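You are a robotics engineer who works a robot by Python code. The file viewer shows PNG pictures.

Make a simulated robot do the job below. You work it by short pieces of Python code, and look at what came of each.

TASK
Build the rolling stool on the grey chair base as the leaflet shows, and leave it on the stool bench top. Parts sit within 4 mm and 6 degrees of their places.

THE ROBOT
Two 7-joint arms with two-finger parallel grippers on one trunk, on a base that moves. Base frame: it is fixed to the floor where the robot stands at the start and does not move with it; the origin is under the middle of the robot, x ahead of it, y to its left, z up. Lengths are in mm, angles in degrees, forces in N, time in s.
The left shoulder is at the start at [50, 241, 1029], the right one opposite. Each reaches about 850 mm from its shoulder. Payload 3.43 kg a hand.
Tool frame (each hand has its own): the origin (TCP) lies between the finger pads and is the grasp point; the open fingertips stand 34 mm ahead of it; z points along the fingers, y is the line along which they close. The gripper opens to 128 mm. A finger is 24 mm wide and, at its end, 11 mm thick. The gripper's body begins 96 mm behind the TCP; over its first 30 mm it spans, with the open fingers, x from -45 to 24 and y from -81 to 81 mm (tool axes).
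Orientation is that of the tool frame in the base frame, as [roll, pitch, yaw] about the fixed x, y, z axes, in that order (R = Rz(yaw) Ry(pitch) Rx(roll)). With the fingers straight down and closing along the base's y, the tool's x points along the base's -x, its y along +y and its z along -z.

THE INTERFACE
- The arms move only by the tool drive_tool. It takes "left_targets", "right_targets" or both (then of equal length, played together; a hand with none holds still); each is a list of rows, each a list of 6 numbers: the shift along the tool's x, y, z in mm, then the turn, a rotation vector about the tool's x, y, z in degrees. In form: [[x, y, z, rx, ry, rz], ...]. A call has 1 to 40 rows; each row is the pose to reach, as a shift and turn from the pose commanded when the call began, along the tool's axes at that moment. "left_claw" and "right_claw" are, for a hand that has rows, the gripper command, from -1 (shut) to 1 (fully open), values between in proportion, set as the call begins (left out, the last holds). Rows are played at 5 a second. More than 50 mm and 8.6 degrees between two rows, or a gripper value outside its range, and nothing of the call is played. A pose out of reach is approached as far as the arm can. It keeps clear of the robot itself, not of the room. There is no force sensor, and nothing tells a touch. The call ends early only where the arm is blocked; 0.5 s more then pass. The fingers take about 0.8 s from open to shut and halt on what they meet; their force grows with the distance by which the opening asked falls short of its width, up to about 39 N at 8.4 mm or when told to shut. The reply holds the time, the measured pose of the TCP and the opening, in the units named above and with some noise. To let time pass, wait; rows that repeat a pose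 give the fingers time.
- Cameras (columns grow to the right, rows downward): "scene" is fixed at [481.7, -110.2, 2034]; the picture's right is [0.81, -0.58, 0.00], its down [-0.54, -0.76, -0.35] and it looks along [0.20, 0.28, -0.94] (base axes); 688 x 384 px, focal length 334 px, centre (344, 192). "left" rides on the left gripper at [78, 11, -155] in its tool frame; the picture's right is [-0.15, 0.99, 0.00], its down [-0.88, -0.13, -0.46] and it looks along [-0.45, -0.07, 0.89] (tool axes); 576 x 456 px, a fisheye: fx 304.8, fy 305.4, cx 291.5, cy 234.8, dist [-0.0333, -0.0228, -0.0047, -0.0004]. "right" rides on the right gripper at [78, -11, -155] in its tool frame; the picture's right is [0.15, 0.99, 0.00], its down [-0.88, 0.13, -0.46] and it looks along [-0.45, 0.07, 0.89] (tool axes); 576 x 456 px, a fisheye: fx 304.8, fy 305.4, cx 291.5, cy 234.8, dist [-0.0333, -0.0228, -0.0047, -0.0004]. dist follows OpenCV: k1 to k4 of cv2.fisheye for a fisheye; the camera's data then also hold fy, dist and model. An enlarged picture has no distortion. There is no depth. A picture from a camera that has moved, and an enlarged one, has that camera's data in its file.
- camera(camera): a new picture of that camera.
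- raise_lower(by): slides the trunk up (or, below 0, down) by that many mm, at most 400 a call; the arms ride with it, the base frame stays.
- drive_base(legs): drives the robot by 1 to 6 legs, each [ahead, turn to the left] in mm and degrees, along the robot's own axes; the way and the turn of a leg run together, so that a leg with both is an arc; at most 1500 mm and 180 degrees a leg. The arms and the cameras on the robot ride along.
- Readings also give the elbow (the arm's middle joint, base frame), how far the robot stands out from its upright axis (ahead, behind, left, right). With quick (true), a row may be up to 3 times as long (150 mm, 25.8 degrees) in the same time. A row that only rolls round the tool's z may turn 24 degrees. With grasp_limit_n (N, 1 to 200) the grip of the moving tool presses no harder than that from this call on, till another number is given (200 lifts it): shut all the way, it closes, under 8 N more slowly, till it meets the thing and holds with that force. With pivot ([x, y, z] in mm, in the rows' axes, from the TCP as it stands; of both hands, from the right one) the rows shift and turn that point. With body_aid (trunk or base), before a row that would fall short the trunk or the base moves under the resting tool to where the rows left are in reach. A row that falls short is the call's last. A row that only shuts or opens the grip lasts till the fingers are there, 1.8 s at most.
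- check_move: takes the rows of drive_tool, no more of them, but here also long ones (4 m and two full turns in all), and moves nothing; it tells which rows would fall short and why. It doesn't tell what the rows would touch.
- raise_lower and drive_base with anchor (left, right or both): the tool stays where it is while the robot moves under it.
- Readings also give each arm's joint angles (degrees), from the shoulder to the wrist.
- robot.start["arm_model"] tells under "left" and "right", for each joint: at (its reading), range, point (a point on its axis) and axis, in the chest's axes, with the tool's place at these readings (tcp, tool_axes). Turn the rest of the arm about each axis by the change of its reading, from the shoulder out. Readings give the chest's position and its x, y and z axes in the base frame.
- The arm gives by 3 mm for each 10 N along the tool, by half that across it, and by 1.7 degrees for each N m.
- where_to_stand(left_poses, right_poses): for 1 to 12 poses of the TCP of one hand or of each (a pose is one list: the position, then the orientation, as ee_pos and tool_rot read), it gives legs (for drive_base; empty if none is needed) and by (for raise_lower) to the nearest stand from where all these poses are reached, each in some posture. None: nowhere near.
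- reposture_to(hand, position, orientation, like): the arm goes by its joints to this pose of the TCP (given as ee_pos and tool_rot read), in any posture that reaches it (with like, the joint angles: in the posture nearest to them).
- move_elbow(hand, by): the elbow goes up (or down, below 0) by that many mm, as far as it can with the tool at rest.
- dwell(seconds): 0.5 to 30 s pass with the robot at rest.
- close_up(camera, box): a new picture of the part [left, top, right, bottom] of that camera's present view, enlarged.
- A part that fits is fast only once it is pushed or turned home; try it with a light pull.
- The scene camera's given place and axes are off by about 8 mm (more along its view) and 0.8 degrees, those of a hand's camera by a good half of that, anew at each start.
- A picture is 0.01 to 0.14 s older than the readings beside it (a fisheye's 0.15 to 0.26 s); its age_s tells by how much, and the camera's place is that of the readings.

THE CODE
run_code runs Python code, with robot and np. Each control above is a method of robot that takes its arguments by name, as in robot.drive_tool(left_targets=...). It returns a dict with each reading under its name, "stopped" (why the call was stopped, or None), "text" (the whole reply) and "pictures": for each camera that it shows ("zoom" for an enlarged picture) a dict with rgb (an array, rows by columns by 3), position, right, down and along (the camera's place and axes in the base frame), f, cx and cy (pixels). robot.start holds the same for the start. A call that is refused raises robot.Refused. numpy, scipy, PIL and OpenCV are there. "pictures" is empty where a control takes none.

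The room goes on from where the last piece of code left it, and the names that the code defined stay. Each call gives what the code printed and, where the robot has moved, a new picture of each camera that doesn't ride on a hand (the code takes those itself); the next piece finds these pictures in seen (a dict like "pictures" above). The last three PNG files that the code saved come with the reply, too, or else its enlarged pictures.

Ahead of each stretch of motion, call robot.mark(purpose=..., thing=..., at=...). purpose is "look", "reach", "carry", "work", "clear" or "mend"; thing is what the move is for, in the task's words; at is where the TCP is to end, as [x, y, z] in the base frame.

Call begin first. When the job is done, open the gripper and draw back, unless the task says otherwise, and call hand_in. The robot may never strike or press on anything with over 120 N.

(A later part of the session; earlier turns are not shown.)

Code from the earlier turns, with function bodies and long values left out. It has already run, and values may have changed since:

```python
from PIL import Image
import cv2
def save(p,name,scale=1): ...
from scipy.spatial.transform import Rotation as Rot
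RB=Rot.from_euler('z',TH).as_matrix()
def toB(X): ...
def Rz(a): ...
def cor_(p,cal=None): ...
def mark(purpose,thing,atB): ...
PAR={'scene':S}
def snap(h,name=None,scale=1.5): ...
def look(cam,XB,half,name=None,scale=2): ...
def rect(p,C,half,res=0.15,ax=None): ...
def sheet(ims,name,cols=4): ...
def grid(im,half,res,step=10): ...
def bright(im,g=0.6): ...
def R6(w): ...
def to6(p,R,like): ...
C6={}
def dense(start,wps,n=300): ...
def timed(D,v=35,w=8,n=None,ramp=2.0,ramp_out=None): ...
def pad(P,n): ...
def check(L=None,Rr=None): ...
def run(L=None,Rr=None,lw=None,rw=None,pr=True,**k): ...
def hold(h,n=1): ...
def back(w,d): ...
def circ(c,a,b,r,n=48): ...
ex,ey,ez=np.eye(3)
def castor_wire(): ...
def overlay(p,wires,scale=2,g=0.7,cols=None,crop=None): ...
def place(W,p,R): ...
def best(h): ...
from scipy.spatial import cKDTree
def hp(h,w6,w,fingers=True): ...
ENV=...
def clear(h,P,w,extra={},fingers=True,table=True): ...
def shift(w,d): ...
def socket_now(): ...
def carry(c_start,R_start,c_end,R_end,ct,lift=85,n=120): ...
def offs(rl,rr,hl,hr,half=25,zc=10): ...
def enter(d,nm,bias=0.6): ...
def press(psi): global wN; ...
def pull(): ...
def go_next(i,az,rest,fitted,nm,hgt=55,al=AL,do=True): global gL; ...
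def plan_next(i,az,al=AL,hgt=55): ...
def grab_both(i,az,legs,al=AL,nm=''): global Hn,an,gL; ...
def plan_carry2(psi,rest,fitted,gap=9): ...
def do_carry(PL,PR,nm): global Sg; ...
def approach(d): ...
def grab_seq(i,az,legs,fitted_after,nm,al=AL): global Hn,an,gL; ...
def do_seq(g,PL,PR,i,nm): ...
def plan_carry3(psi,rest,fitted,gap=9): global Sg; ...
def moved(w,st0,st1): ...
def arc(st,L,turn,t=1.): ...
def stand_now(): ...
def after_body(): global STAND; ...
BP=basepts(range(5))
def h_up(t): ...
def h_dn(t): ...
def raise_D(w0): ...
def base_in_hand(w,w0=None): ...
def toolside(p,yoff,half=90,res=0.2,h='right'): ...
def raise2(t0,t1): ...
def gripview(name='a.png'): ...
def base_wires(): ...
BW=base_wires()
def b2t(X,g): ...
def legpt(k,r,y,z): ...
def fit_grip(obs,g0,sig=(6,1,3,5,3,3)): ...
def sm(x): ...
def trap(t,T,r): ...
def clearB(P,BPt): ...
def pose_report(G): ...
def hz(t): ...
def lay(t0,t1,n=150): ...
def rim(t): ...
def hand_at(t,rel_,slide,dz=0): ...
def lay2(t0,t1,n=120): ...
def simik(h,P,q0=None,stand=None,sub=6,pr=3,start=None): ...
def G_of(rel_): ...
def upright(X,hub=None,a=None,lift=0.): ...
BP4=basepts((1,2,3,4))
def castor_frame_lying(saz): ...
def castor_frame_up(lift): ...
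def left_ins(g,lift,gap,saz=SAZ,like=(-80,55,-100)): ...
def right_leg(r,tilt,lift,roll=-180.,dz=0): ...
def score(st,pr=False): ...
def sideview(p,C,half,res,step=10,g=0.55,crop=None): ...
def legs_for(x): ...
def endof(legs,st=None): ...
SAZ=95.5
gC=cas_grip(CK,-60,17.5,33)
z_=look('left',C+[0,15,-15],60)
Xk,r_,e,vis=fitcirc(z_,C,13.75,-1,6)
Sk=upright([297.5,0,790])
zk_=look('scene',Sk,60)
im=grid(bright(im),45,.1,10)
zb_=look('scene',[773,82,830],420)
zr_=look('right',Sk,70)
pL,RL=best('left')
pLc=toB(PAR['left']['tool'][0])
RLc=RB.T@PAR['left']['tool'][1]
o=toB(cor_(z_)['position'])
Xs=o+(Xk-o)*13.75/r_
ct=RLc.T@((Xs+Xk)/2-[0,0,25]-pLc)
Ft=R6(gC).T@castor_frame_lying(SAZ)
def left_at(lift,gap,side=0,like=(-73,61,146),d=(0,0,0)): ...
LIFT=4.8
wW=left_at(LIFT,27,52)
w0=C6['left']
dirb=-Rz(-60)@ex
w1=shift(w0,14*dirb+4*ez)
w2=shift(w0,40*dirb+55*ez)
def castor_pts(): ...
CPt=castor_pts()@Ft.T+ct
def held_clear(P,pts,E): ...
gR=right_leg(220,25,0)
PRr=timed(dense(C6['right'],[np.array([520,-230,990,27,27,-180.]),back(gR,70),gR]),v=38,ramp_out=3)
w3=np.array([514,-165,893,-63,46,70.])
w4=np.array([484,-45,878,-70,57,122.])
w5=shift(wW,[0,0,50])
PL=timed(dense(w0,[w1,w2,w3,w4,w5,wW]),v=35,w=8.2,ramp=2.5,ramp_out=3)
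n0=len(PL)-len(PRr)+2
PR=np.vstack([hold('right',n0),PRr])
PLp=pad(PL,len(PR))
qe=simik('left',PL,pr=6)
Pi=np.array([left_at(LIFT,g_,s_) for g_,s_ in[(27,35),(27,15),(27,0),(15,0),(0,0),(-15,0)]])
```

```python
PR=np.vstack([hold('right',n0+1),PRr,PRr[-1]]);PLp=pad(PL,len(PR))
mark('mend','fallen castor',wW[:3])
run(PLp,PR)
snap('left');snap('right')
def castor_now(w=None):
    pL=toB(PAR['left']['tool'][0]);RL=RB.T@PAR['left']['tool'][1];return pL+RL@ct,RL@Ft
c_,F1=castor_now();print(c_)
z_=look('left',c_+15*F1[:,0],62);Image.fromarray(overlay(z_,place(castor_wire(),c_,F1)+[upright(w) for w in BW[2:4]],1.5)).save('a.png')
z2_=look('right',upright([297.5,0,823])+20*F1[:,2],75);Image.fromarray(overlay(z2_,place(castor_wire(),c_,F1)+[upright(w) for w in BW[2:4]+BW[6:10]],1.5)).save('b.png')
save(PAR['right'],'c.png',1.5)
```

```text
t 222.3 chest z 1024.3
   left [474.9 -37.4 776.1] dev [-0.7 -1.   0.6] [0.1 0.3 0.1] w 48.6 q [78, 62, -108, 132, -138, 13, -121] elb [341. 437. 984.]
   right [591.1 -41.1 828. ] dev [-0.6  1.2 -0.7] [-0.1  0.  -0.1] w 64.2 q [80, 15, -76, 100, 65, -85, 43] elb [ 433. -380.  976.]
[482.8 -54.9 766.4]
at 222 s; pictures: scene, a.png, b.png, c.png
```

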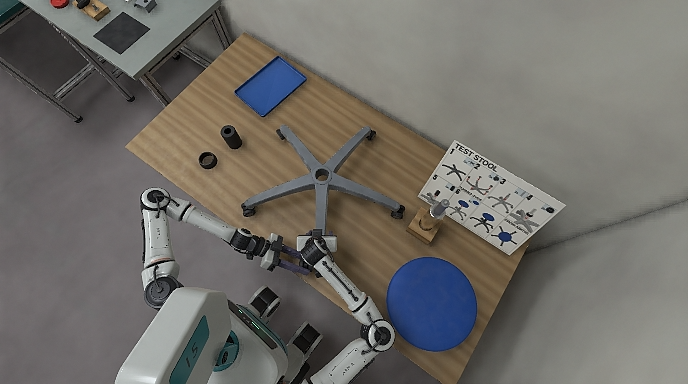

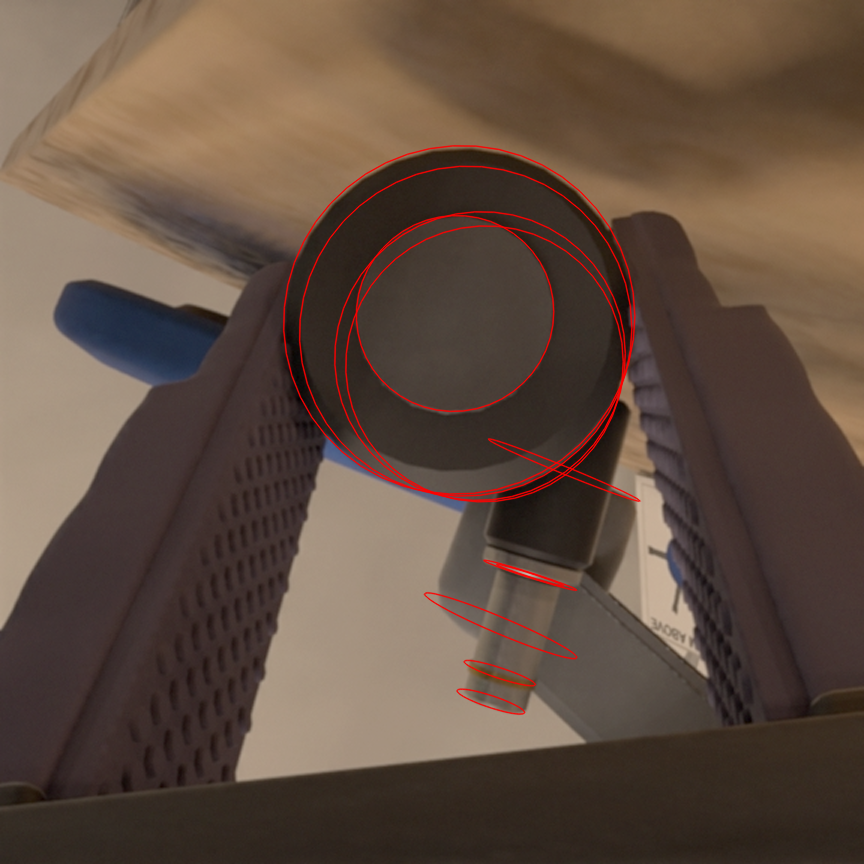

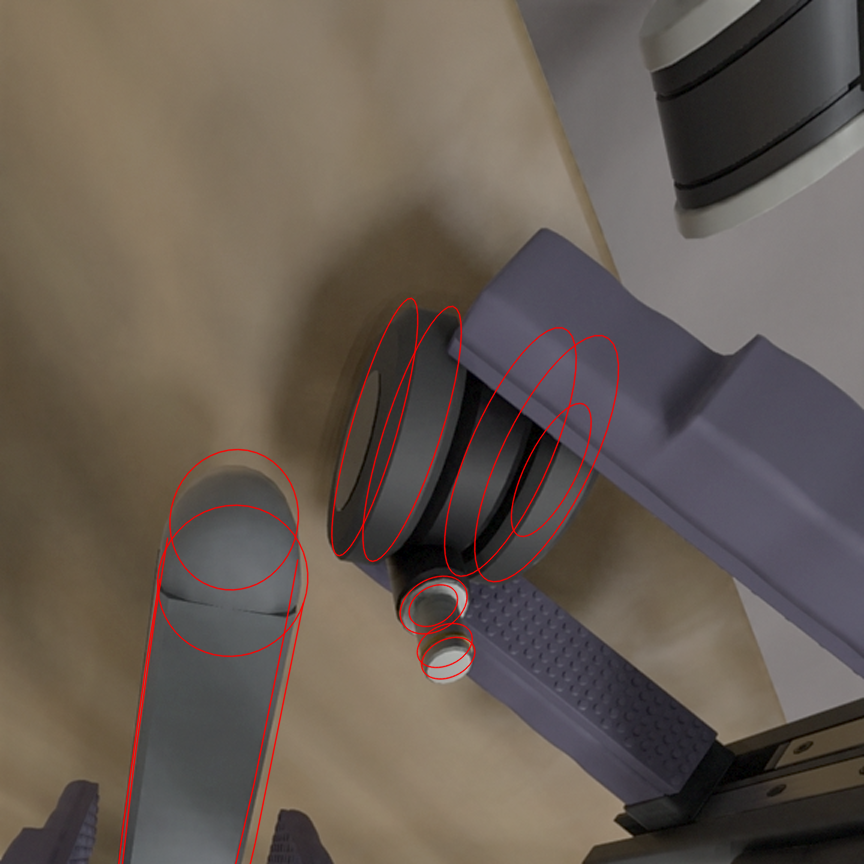

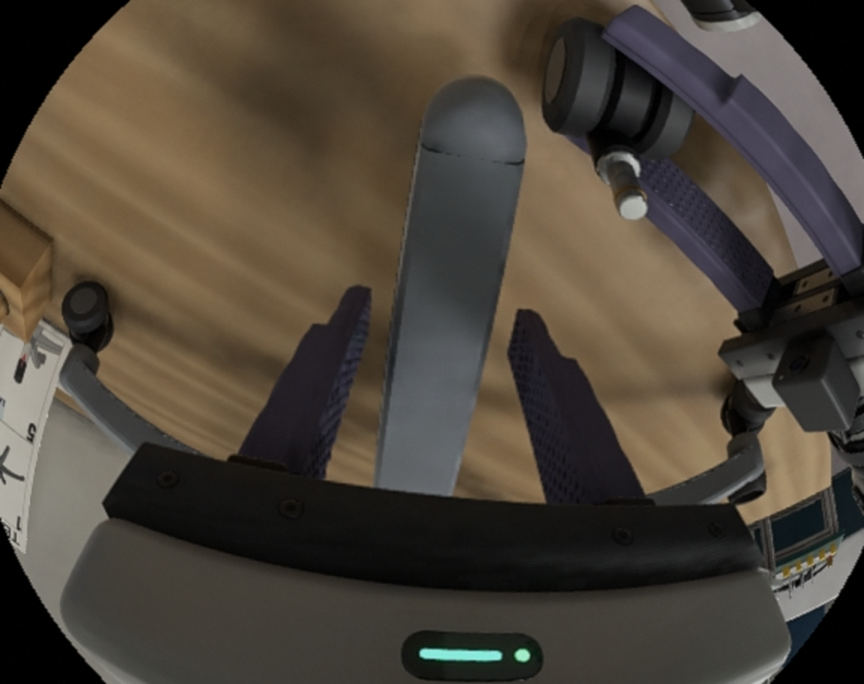

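```python
mark('mend','chair base leg',right_leg(220,25,LIFT)[:3])
run(Rr=hold('right'),rw=0,pr=False)
PR=timed(np.array([right_leg(220,25,l) for l in np.linspace(0,LIFT,20)]),v=12,ramp=2)
run(Rr=pad(PR,len(PR)+1))
snap('left');snap('right')
c_,F1=castor_now();print(c_)
SW=[circ([297.5,0,823.7],ex,ey,15.3),circ([297.5,0,823.7],ex,ey,5.75),circ([297.5,0,795],ex,ey,16.3)]
z_=look('left',c_+35*F1[:,0],45);Image.fromarray(overlay(z_,place(castor_wire(),c_,F1)+[upright(w,lift=LIFT) for w in SW],1.5)).save('a.png')
z2_=look('right',upright([297.5,0,823],lift=LIFT)+22*F1[:,2],58);Image.fromarray(overlay(z2_,place(castor_wire(),c_,F1)+[upright(w,lift=LIFT) for w in SW+BW[6:10]],1.5)).save('b.png')
snap('scene');zb_=look('scene',[773,82,830],420);Image.fromarray(overlay(zb_,[upright(w,lift=LIFT) for w in BW],scale=2)).save('c.png')
```

```text
t 225.8 chest z 1024.3
   left [475.4 -37.3 775.9] dev [-0.2 -1.   0.4] [0.1 0.4 0.1] w 48.6 q [78, 62, -108, 132, -138, 13, -121] elb [341. 437. 984.]
   right [599.4 -37.6 868.7] dev [ 0.5 -0.3  0.4] [-0.4  0.6  0. ] w 38.2 q [86, 10, -72, 91, 73, -92, 39] elb [ 443. -355. 1005.]
[483.2 -55.  766.3]
at 226 s; pictures: scene, a.png, b.png, c.png
```

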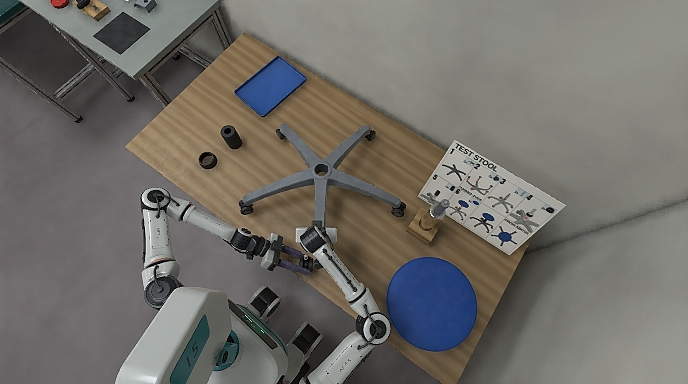

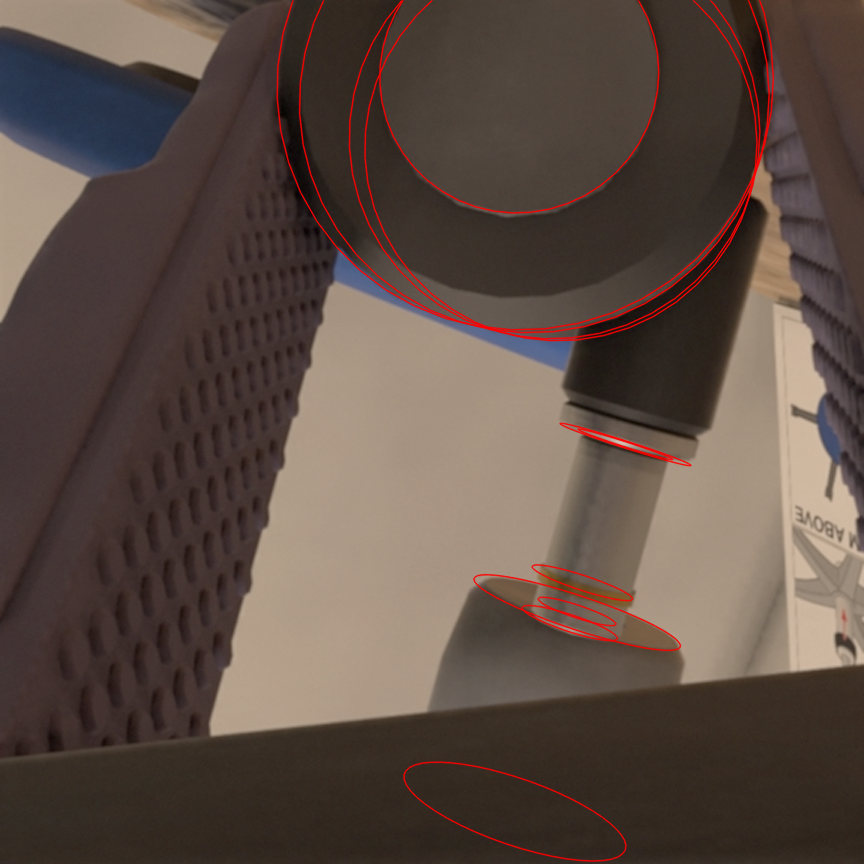

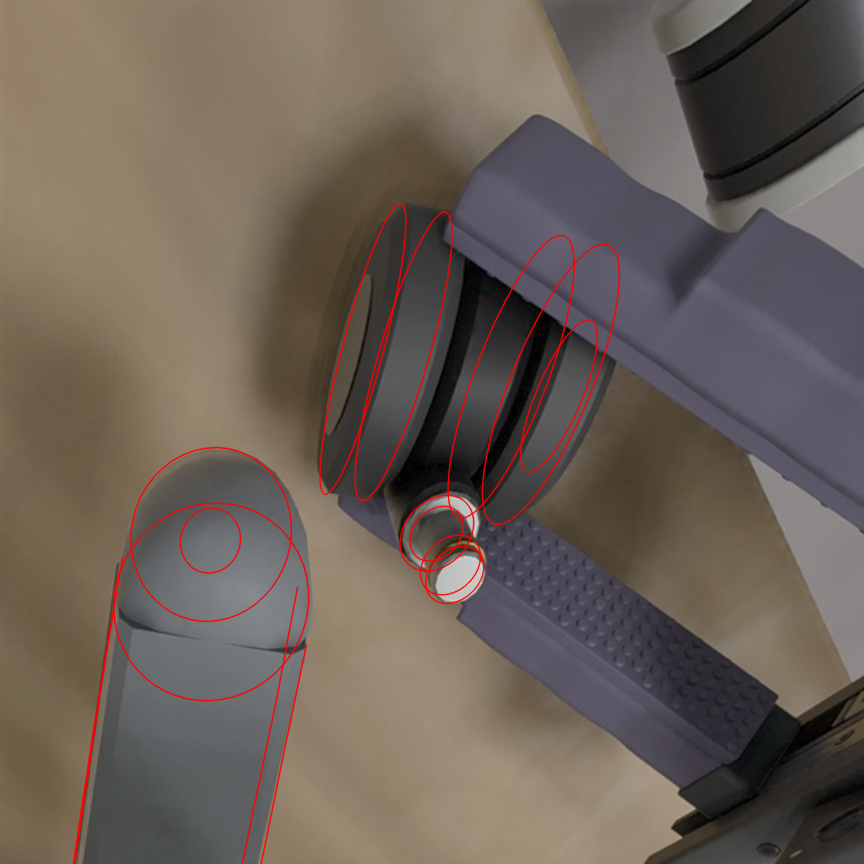

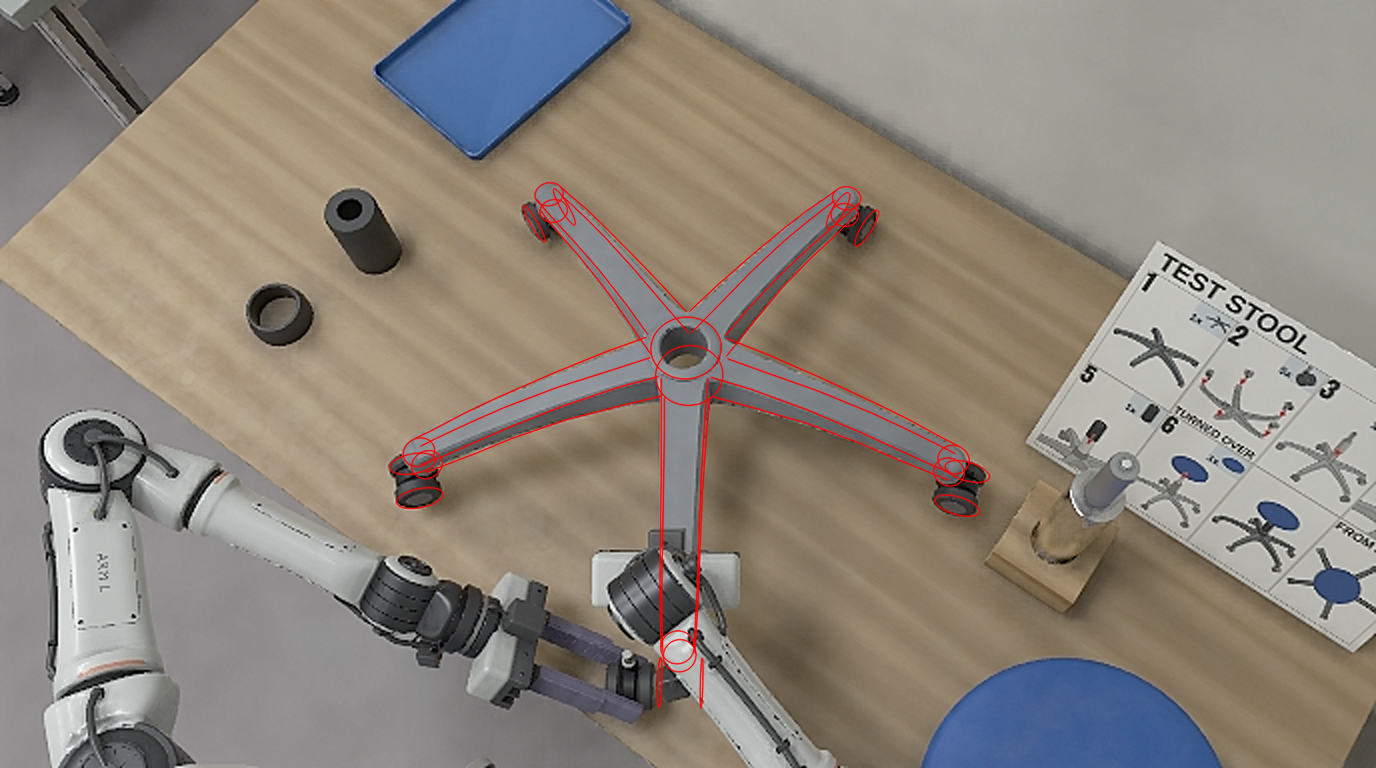

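```python
FU=castor_frame_up(LIFT);sU,oU,aU=FU.T
Sg=upright([297.5,0,823.7],lift=LIFT);tipm=c_+F1@[53,20,0]
def rv(cam,C,ax,half=22,res=.06,name=None):
    z_=look(cam,C,half*1.15);im,_=rect(z_,C,half,res,ax);return grid(bright(im,.55),half,res,5),z_
a1,za1=rv('left',tipm,(oU,-sU));a2,za2=rv('left',Sg,(oU,-sU))
b1,zb1=rv('right',tipm,(-aU,-oU));Sg2=upright([297.5,0,795],lift=LIFT);b2,zb2=rv('right',Sg2,(-aU,-oU))
sheet([a1,a2],'a.png',2);sheet([b1,b2],'b.png',2)
print('model tip->hole (s,o,a)',FU.T@(Sg-tipm))
for cam in('left','right'): print(cam,FU.T@(toB(cor_(PAR[cam])['position'])-Sg))
```

```text
model tip->hole (s,o,a) [  6.3  -1.  -50.5]
left [-35.3   6.3 228.6]
right [159.3 -59.3 -12.3]
at 226 s; pictures: a.png, b.png
```

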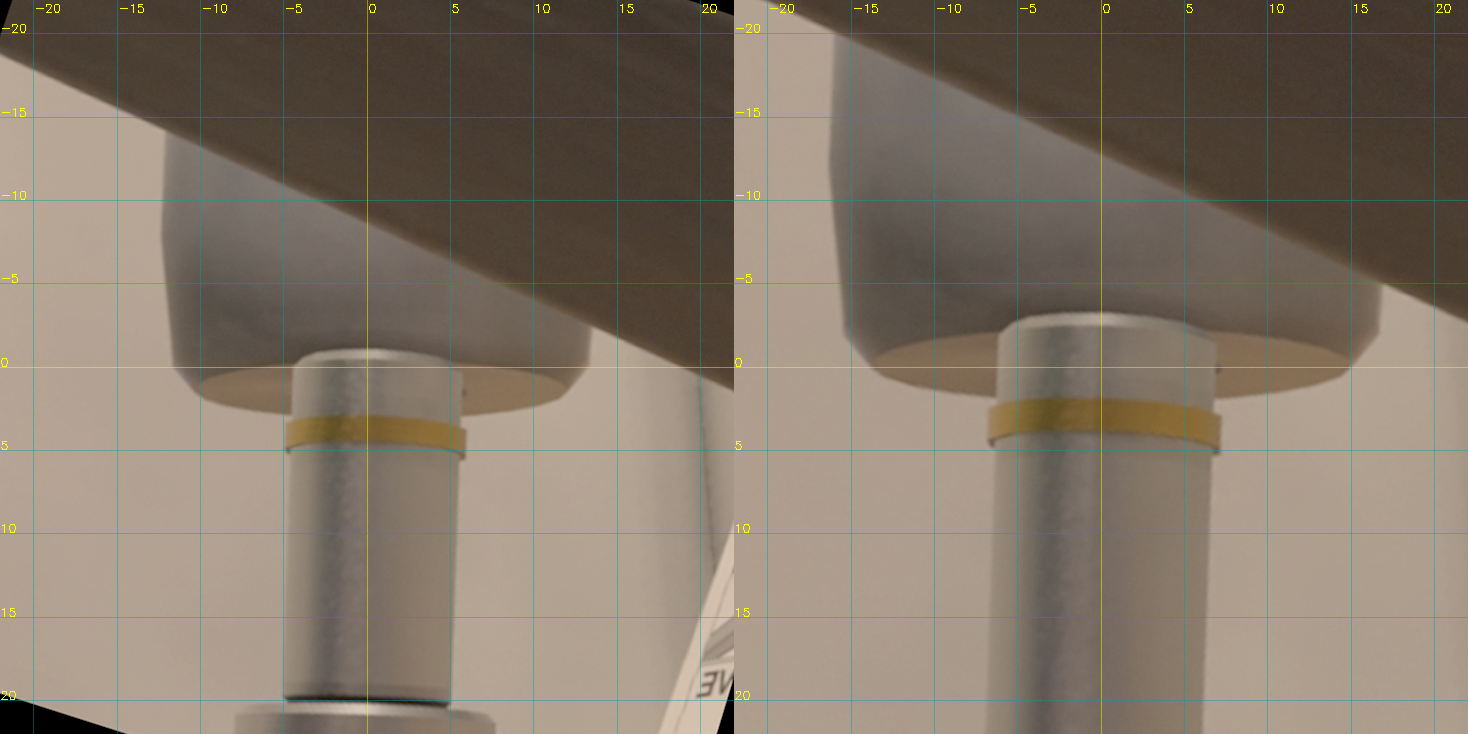

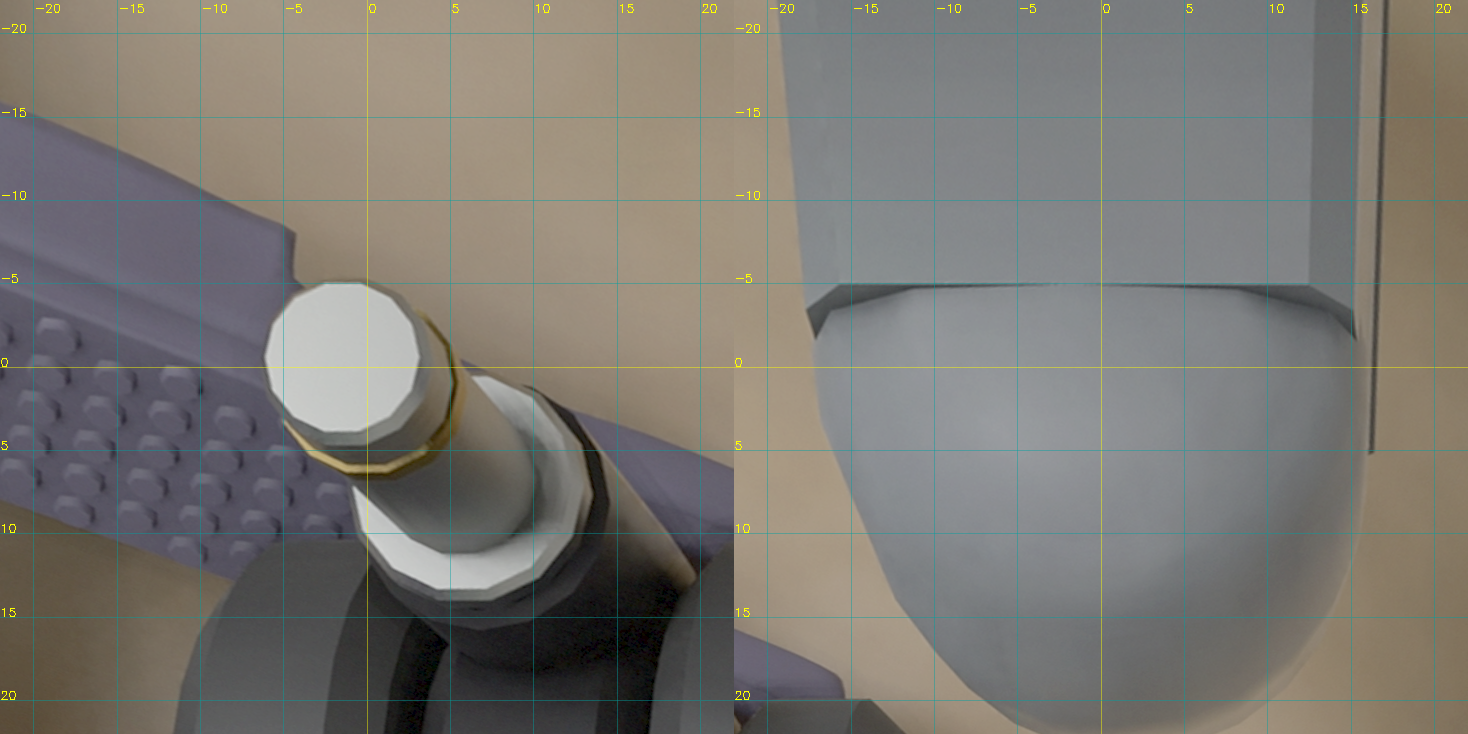

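```python
def rot_about(w,pt,rv_):
    Rr=Rot.from_rotvec(np.radians(rv_)).as_matrix();return to6(pt+Rr@(w[:3]-pt),Rr@R6(w),w)
w0=C6['left'];tipc=w0[:3]+R6(w0)@(ct+Ft@[53,20,0])
# rotating about +a (= s x o) turns s toward o, so take the negative; about +o turns s toward -a
w1=rot_about(w0,tipc,-1.8*aU+0.5*oU)
w1=shift(w1,FU@[2.5,-0.9,-50.9])
P=timed(dense(w0,[w1]),v=16,ramp=2,ramp_out=2.5)
mark('mend','fallen castor',w1[:3])
run(pad(P,len(P)+2));snap('left');snap('right')
a1,za1=rv('left',Sg-6*sU,(oU,-sU));b1,zb1=rv('right',upright([325,0,856.2+24],lift=LIFT),(-aU,-oU),half=44,res=.12)
sheet([a1,b1],'a.png',2)
c_,F1=castor_now();z2_=look('right',upright([310,0,823],lift=LIFT),45);Image.fromarray(overlay(z2_,place(castor_wire(),c_,F1)+[upright(w,lift=LIFT) for w in SW+BW[6:10]],1.5)).save('b.png');print(FU.T@(Sg-c_-F1@[53,20,0]))
```

```text
t 227.7 chest z 1024.3
   left [505.5 -77.7 777.5] dev [ 0.9  0.1 -0.1] [-0.   0.4 -0.1] w 48.6 q [77, 52, -103, 126, -138, 18, -118] elb [382. 403. 977.]
   right [598.2 -37.5 868.9] dev [-0.7 -0.1  0.6] [-0.1  0.   0.1] w 38.2 q [86, 11, -72, 91, 73, -92, 39] elb [ 441. -357. 1003.]
[3.6 1.3 1. ]
at 228 s; pictures: scene, a.png, b.png
```

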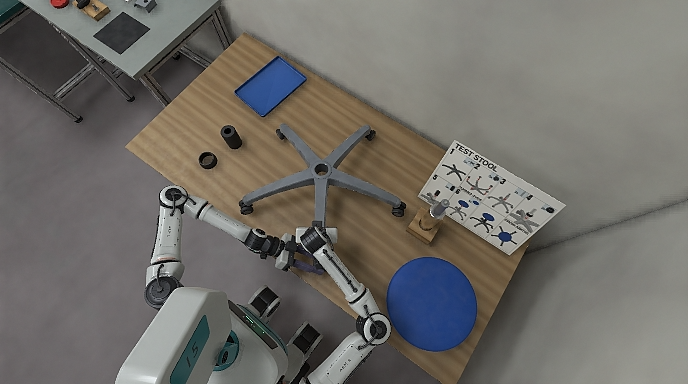

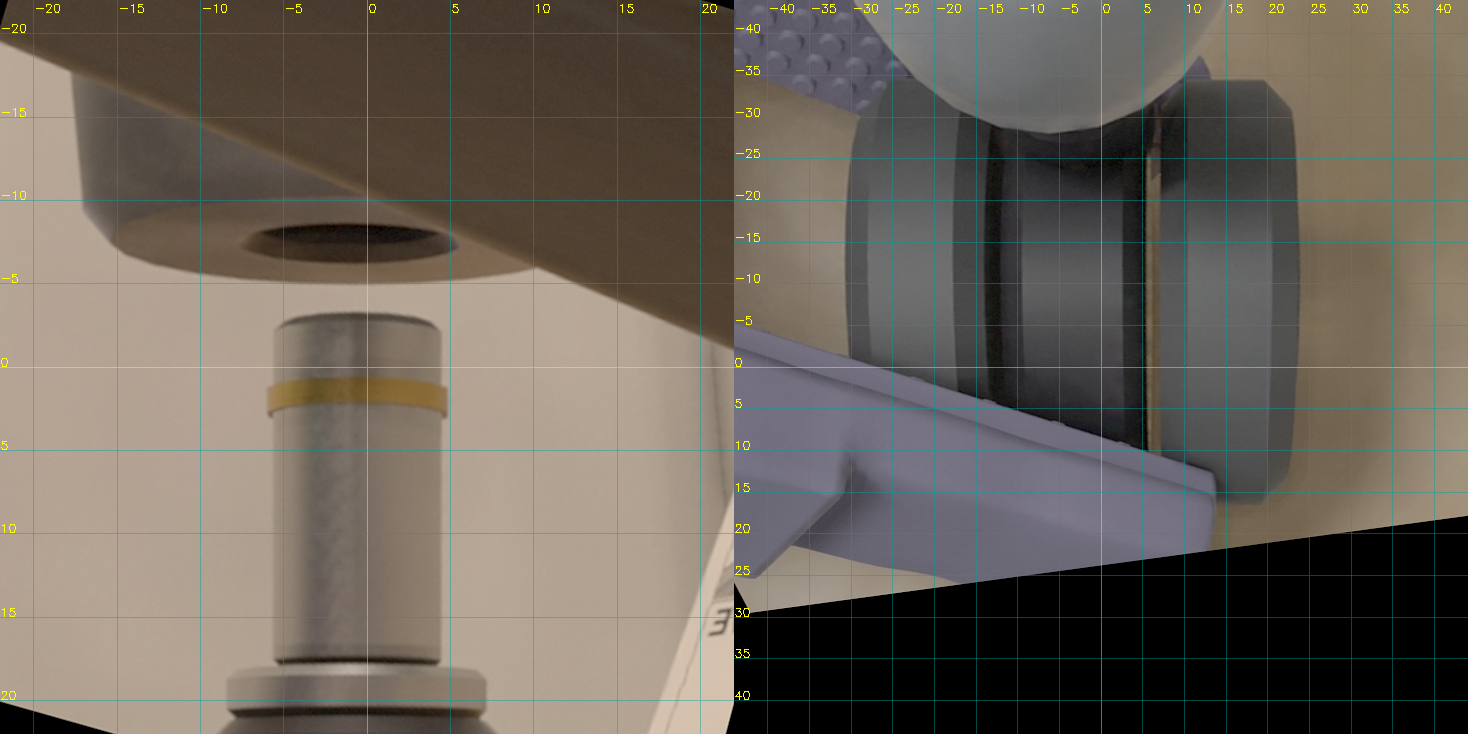

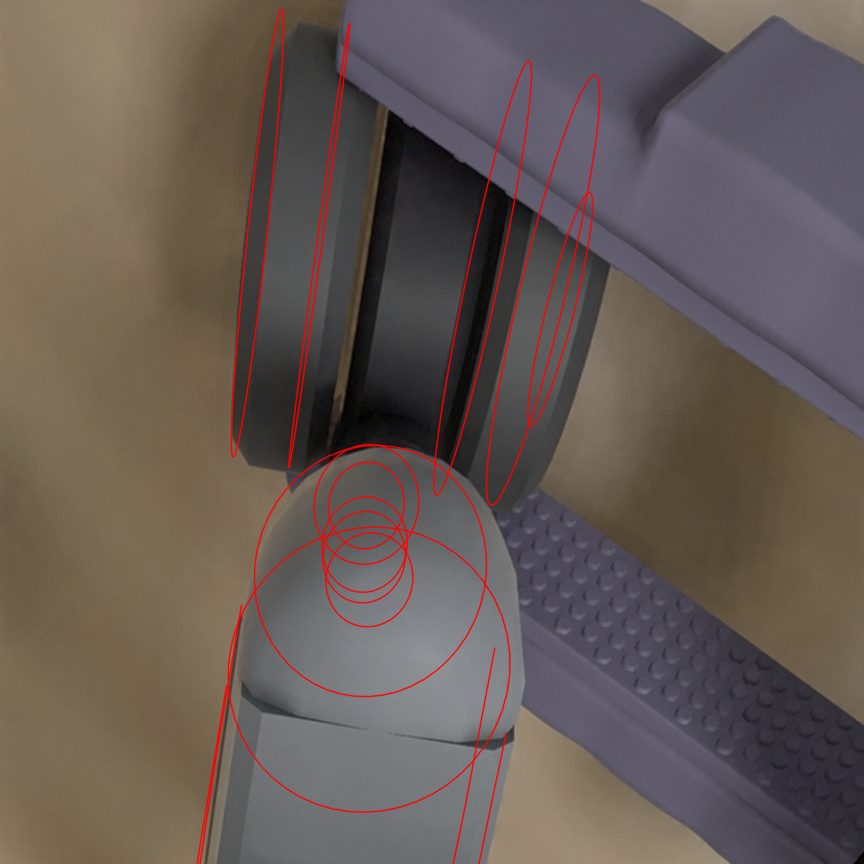

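```python
z2_=look('right',upright([310,0,823],lift=LIFT),45)
i1,_=rect(z2_,upright([297.5,0,795],lift=LIFT),28,.08,(-aU,-oU))
i2,_=rect(z2_,upright([322,0,856.2+25.3-24.6],lift=LIFT),28,.08,(-aU,-oU))
sheet([grid(bright(i1,.55),28,.08,5),grid(bright(i2,.55),28,.08,5)],'a.png',2)
g=i2.astype(float).mean(2)[330:350].mean(0);x=np.arange(len(g))*.08-28;d=np.gradient(cv2.GaussianBlur(g[None],(0,0),1.5)[0])
k=[i for i in range(2,len(d)-2) if abs(d[i])>.35 and abs(d[i])==np.abs(d[max(0,i-5):i+6]).max()];print([(round(x[i],2),round(d[i],1)) for i in k])
g=i1.astype(float)[...,0][300:330].mean(0);d=np.gradient(cv2.GaussianBlur(g[None],(0,0),1.5)[0])
k=[i for i in range(2,len(d)-2) if abs(d[i])>.6 and abs(d[i])==np.abs(d[max(0,i-5):i+6]).max()];print([(round(x[i],2),round(d[i],1)) for i in k])
print(FU.T@(toB(cor_(z2_)['position'])-Sg))
```

```text
[(np.float64(-26.08), np.float64(-7.6)), (np.float64(-23.68), np.float64(4.2)), (np.float64(-14.56), np.float64(-6.0)), (np.float64(-11.2), np.float64(-4.4)), (np.float64(-9.44), np.float64(1.2)), (np.float64(-8.4), np.float64(0.4)), (np.float64(-7.2), np.float64(5.0)), (np.float64(3.52), np.float64(-5.6)), (np.float64(4.64), np.float64(-0.5)), (np.float64(6.08), np.float64(7.4)), (np.float64(7.52), np.float64(1.4)), (np.float64(10.48), np.float64(2.6)), (np.float64(19.52), np.float64(-3.8)), (np.float64(22.56), np.float64(3.8))]
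[(np.float64(-27.6), np.float64(0.7)), (np.float64(-26.48), np.float64(0.9)), (np.float64(-24.32), np.float64(0.9)), (np.float64(-23.76), np.float64(0.8)), (np.float64(-18.48), np.float64(-9.7)), (np.float64(-13.12), np.float64(0.9)), (np.float64(8.64), np.float64(-0.8)), (np.float64(13.28), np.float64(-0.9)), (np.float64(14.48), np.float64(6.7)), (np.float64(16.0), np.float64(9.8))]
[159.4 -60.2 -11.4]
at 228 s; pictures: a.png
```

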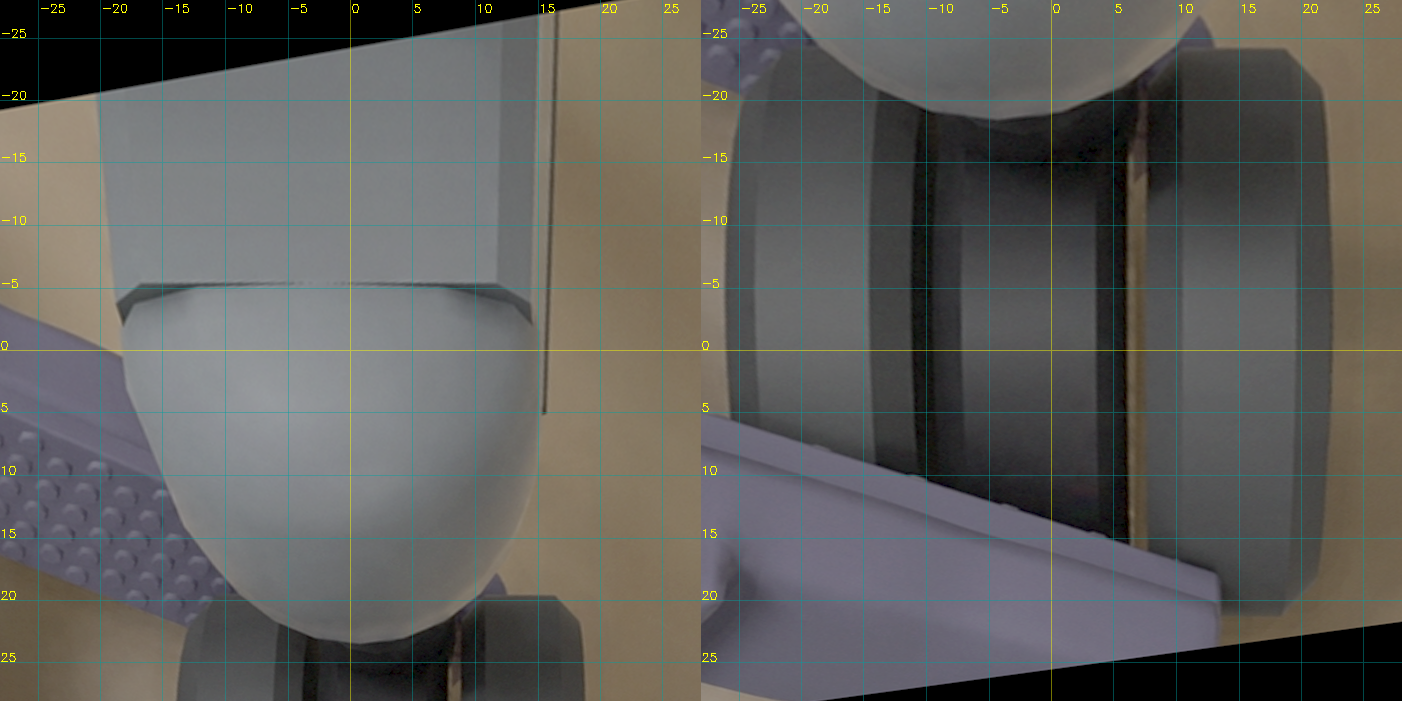

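```python
w0=C6['left'];lat=FU@[0,-.45,-.4];wN=shift(w0,lat+25.3*sU)
mark('mend','fallen castor into its socket',wN[:3])
run(np.array([shift(w0,lat+k*sU) for k in (2,4.5,7,10,14,18,18,18)]))
snap('left');snap('right')
a1,za1=rv('left',Sg-6*sU,(oU,-sU));sheet([a1],'a.png',1)
```

```text
t 229.3 chest z 1024.3
   left [506.6 -78.  795.5] dev [ 0.9 -0.6 -0.1] [-0.   0.4 -0.1] w 48.6 q [81, 52, -104, 128, -134, 18, -118] elb [383. 404. 984.]
   right [598.2 -37.5 868.9] dev [-0.7 -0.1  0.6] [-0.1  0.   0.1] w 38.2 q [86, 11, -72, 91, 73, -92, 39] elb [ 441. -357. 1006.]
at 229 s; pictures: scene, a.png
```

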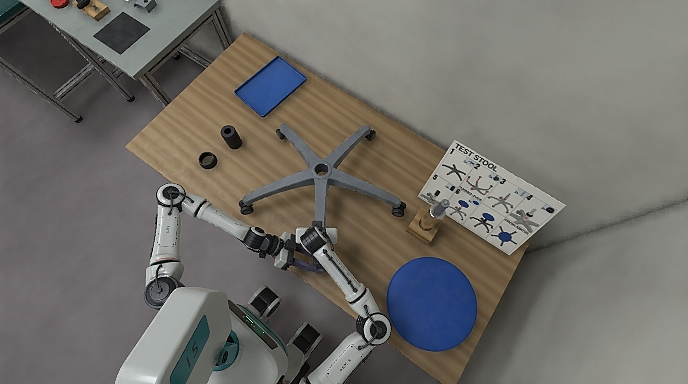

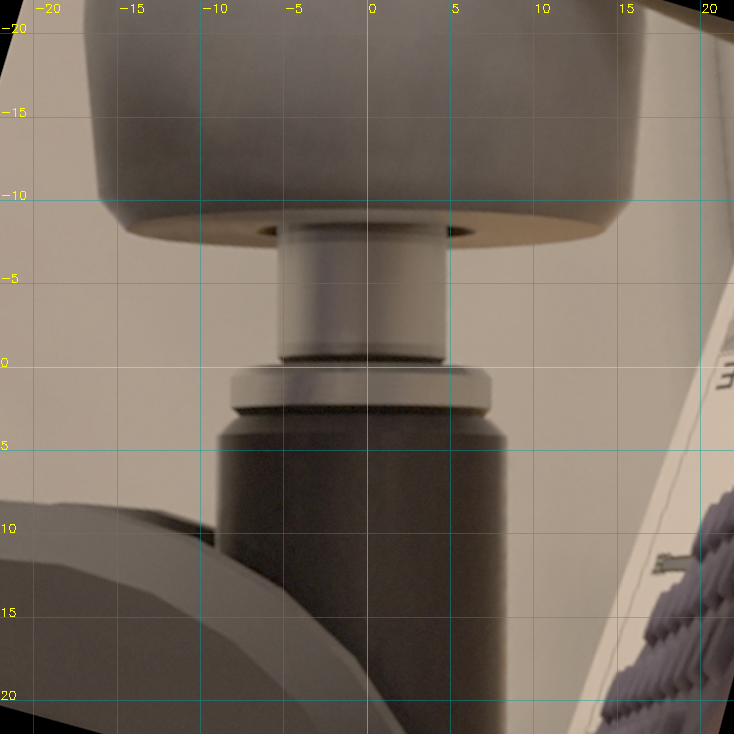

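```python
wN=shift(C6['left'],8.3*sU)
ks=[-5,-1.5,2,5,8,10,10,10];kr=[0,0,1.5,4,6.5,8,8,8]
PL=np.array([shift(wN,k*sU) for k in ks]);PR=np.array([right_leg(220,25,LIFT-np.degrees(k/554)) for k in kr])
run(PL,PR)
snap('left');snap('right')
a1,za1=rv('left',Sg-6*sU,(oU,-sU));sheet([a1],'a.png',1)
```

```text
t 231.2 chest z 1026.0
   left [508.2 -76.1 809.7] dev [ 1.2  0.5 -4.1] [-0.2  0.1 -0. ] w 48.6 q [84, 52, -105, 128, -133, 18, -118] elb [ 385.  406. 1000.]
   right [599.8 -37.3 872.7] dev [ 2.3  1.  11.2] [ 0.6 -1.1  0.2] w 38.2 q [85, 12, -72, 94, 71, -90, 40] elb [ 441. -363. 1009.]
at 231 s; pictures: scene, a.png
```

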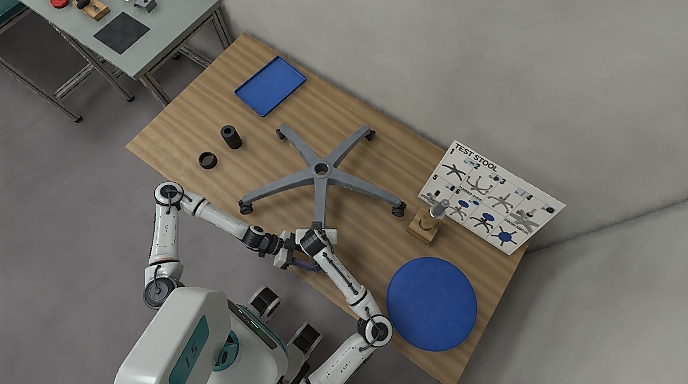

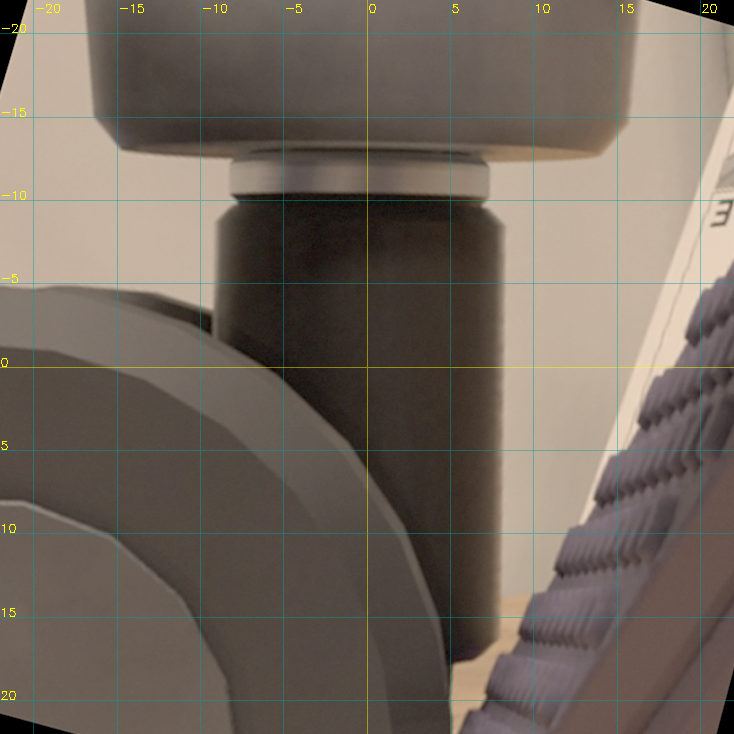

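```python
ks=[6,1,-2,-3,-3,-3];kr=[5,1,-2,-3,-3,-3]
PL=np.array([shift(wN,k*sU) for k in ks]);PR=np.array([right_leg(220,25,LIFT-np.degrees(k/554)) for k in kr])
mark('work','castor, light pull',PL[-1][:3])
run(PL,PR)
snap('left');snap('right')
a1,za1=rv('left',Sg-6*sU,(oU,-sU));sheet([a1],'a.png',1)
```

```text
t 232.5 chest z 1026.0
   left [505.7 -77.7 804. ] dev [-0.3 -0.5  3.1] [-0.1 -0.  -0.1] w 48.6 q [82, 52, -104, 128, -135, 18, -117] elb [383. 403. 990.]
   right [599.  -38.1 868.4] dev [-0.5 -1.1 -2.4] [ 0.1 -0.1  0.2] w 38.2 q [85, 11, -72, 92, 72, -92, 39] elb [ 442. -358. 1006.]
at 233 s; pictures: scene, a.png
```

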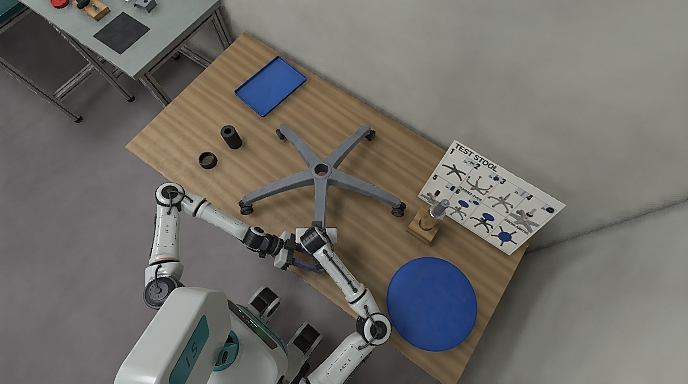

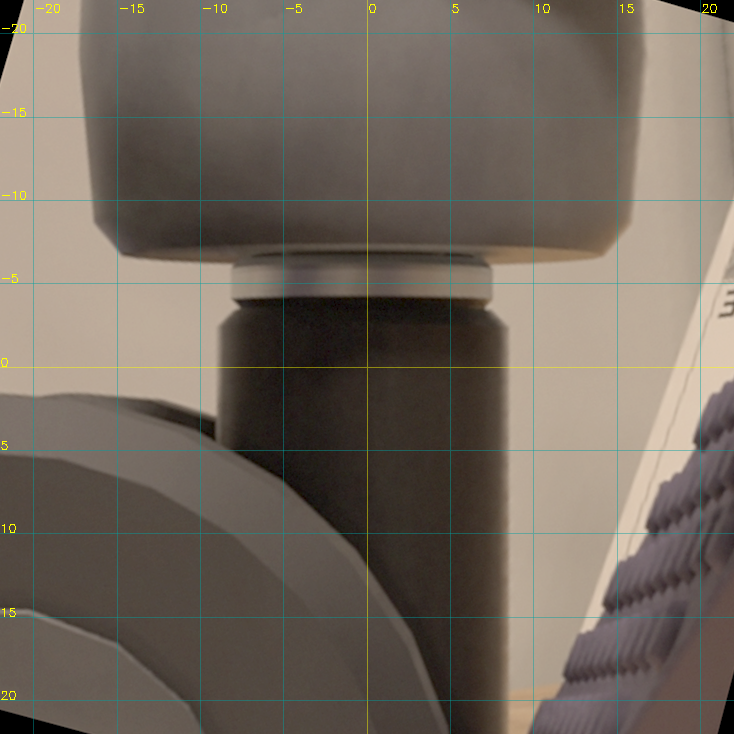

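```python
wb=back(wN,75)
PL=np.vstack([[shift(wN,-1*sU),wN,wN],timed(dense(wN,[wb]),v=28,ramp=2,ramp_out=2)])
PRd=timed(np.array([right_leg(220,25,l) for l in np.linspace(LIFT,-0.1,20)]),v=11,ramp=2,ramp_out=3)
PR=np.vstack([[right_leg(220,25,LIFT)]*6,PRd]);PLp=pad(PL,len(PR))
LS=np.r_[[LIFT]*6,(PRd[:,2]-right_leg(220,25,0)[2])/477*57.3]
print([round(cKDTree(upright(BP,lift=l)).query(hp('left',a,64))[0].min()) for a,l in zip(PLp,LS)])
print([round(cKDTree(hp('right',b,38)).query(hp('left',a,64))[0].min()) for a,b in zip(PLp,PR)])
t=check(PLp,PR)['text'];assert 'every row' in t
mark('carry','chair base onto its castors',PR[-1][:3])
run(PLp,PR,lw=64)
snap('left');snap('right');snap('scene')
z_=look('left',upright([305,0,840]),60,'a.png',1.5)
C=np.array([590,562,750.]);zr_=look('scene',C,50);zs_=look('scene',[724.4,533.3,800],70)
sheet([cv2.resize(bright(zr_['rgb']),(1032,576)),cv2.resize(bright(zs_['rgb']),(1032,576))],'b.png',1)
```

```text
[7, 7, 7, 7, 7, 15, 31, 34, 31, 30, 30, 30, 30]
[37, 36, 36, 36, 40, 48, 52, 48, 43, 36, 32, 30, 29]
every row is in reach
t 235.4 chest z 1026.0
   left [485.  -15.3 841.4] dev [-1.6 -0.5  0.8] [-0.1 -0.  -0.1] w 64.6 q [105, 65, -124, 136, -109, 11, -139] elb [ 327.  447. 1053.]
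   right [590.3 -41.9 829.4] dev [-1.3  0.5  1.5] [-0.1 -0.1  0.1] w 38.2 q [79, 16, -75, 100, 64, -85, 43] elb [ 432. -380.  975.]
at 235 s; pictures: scene, a.png, b.png
```

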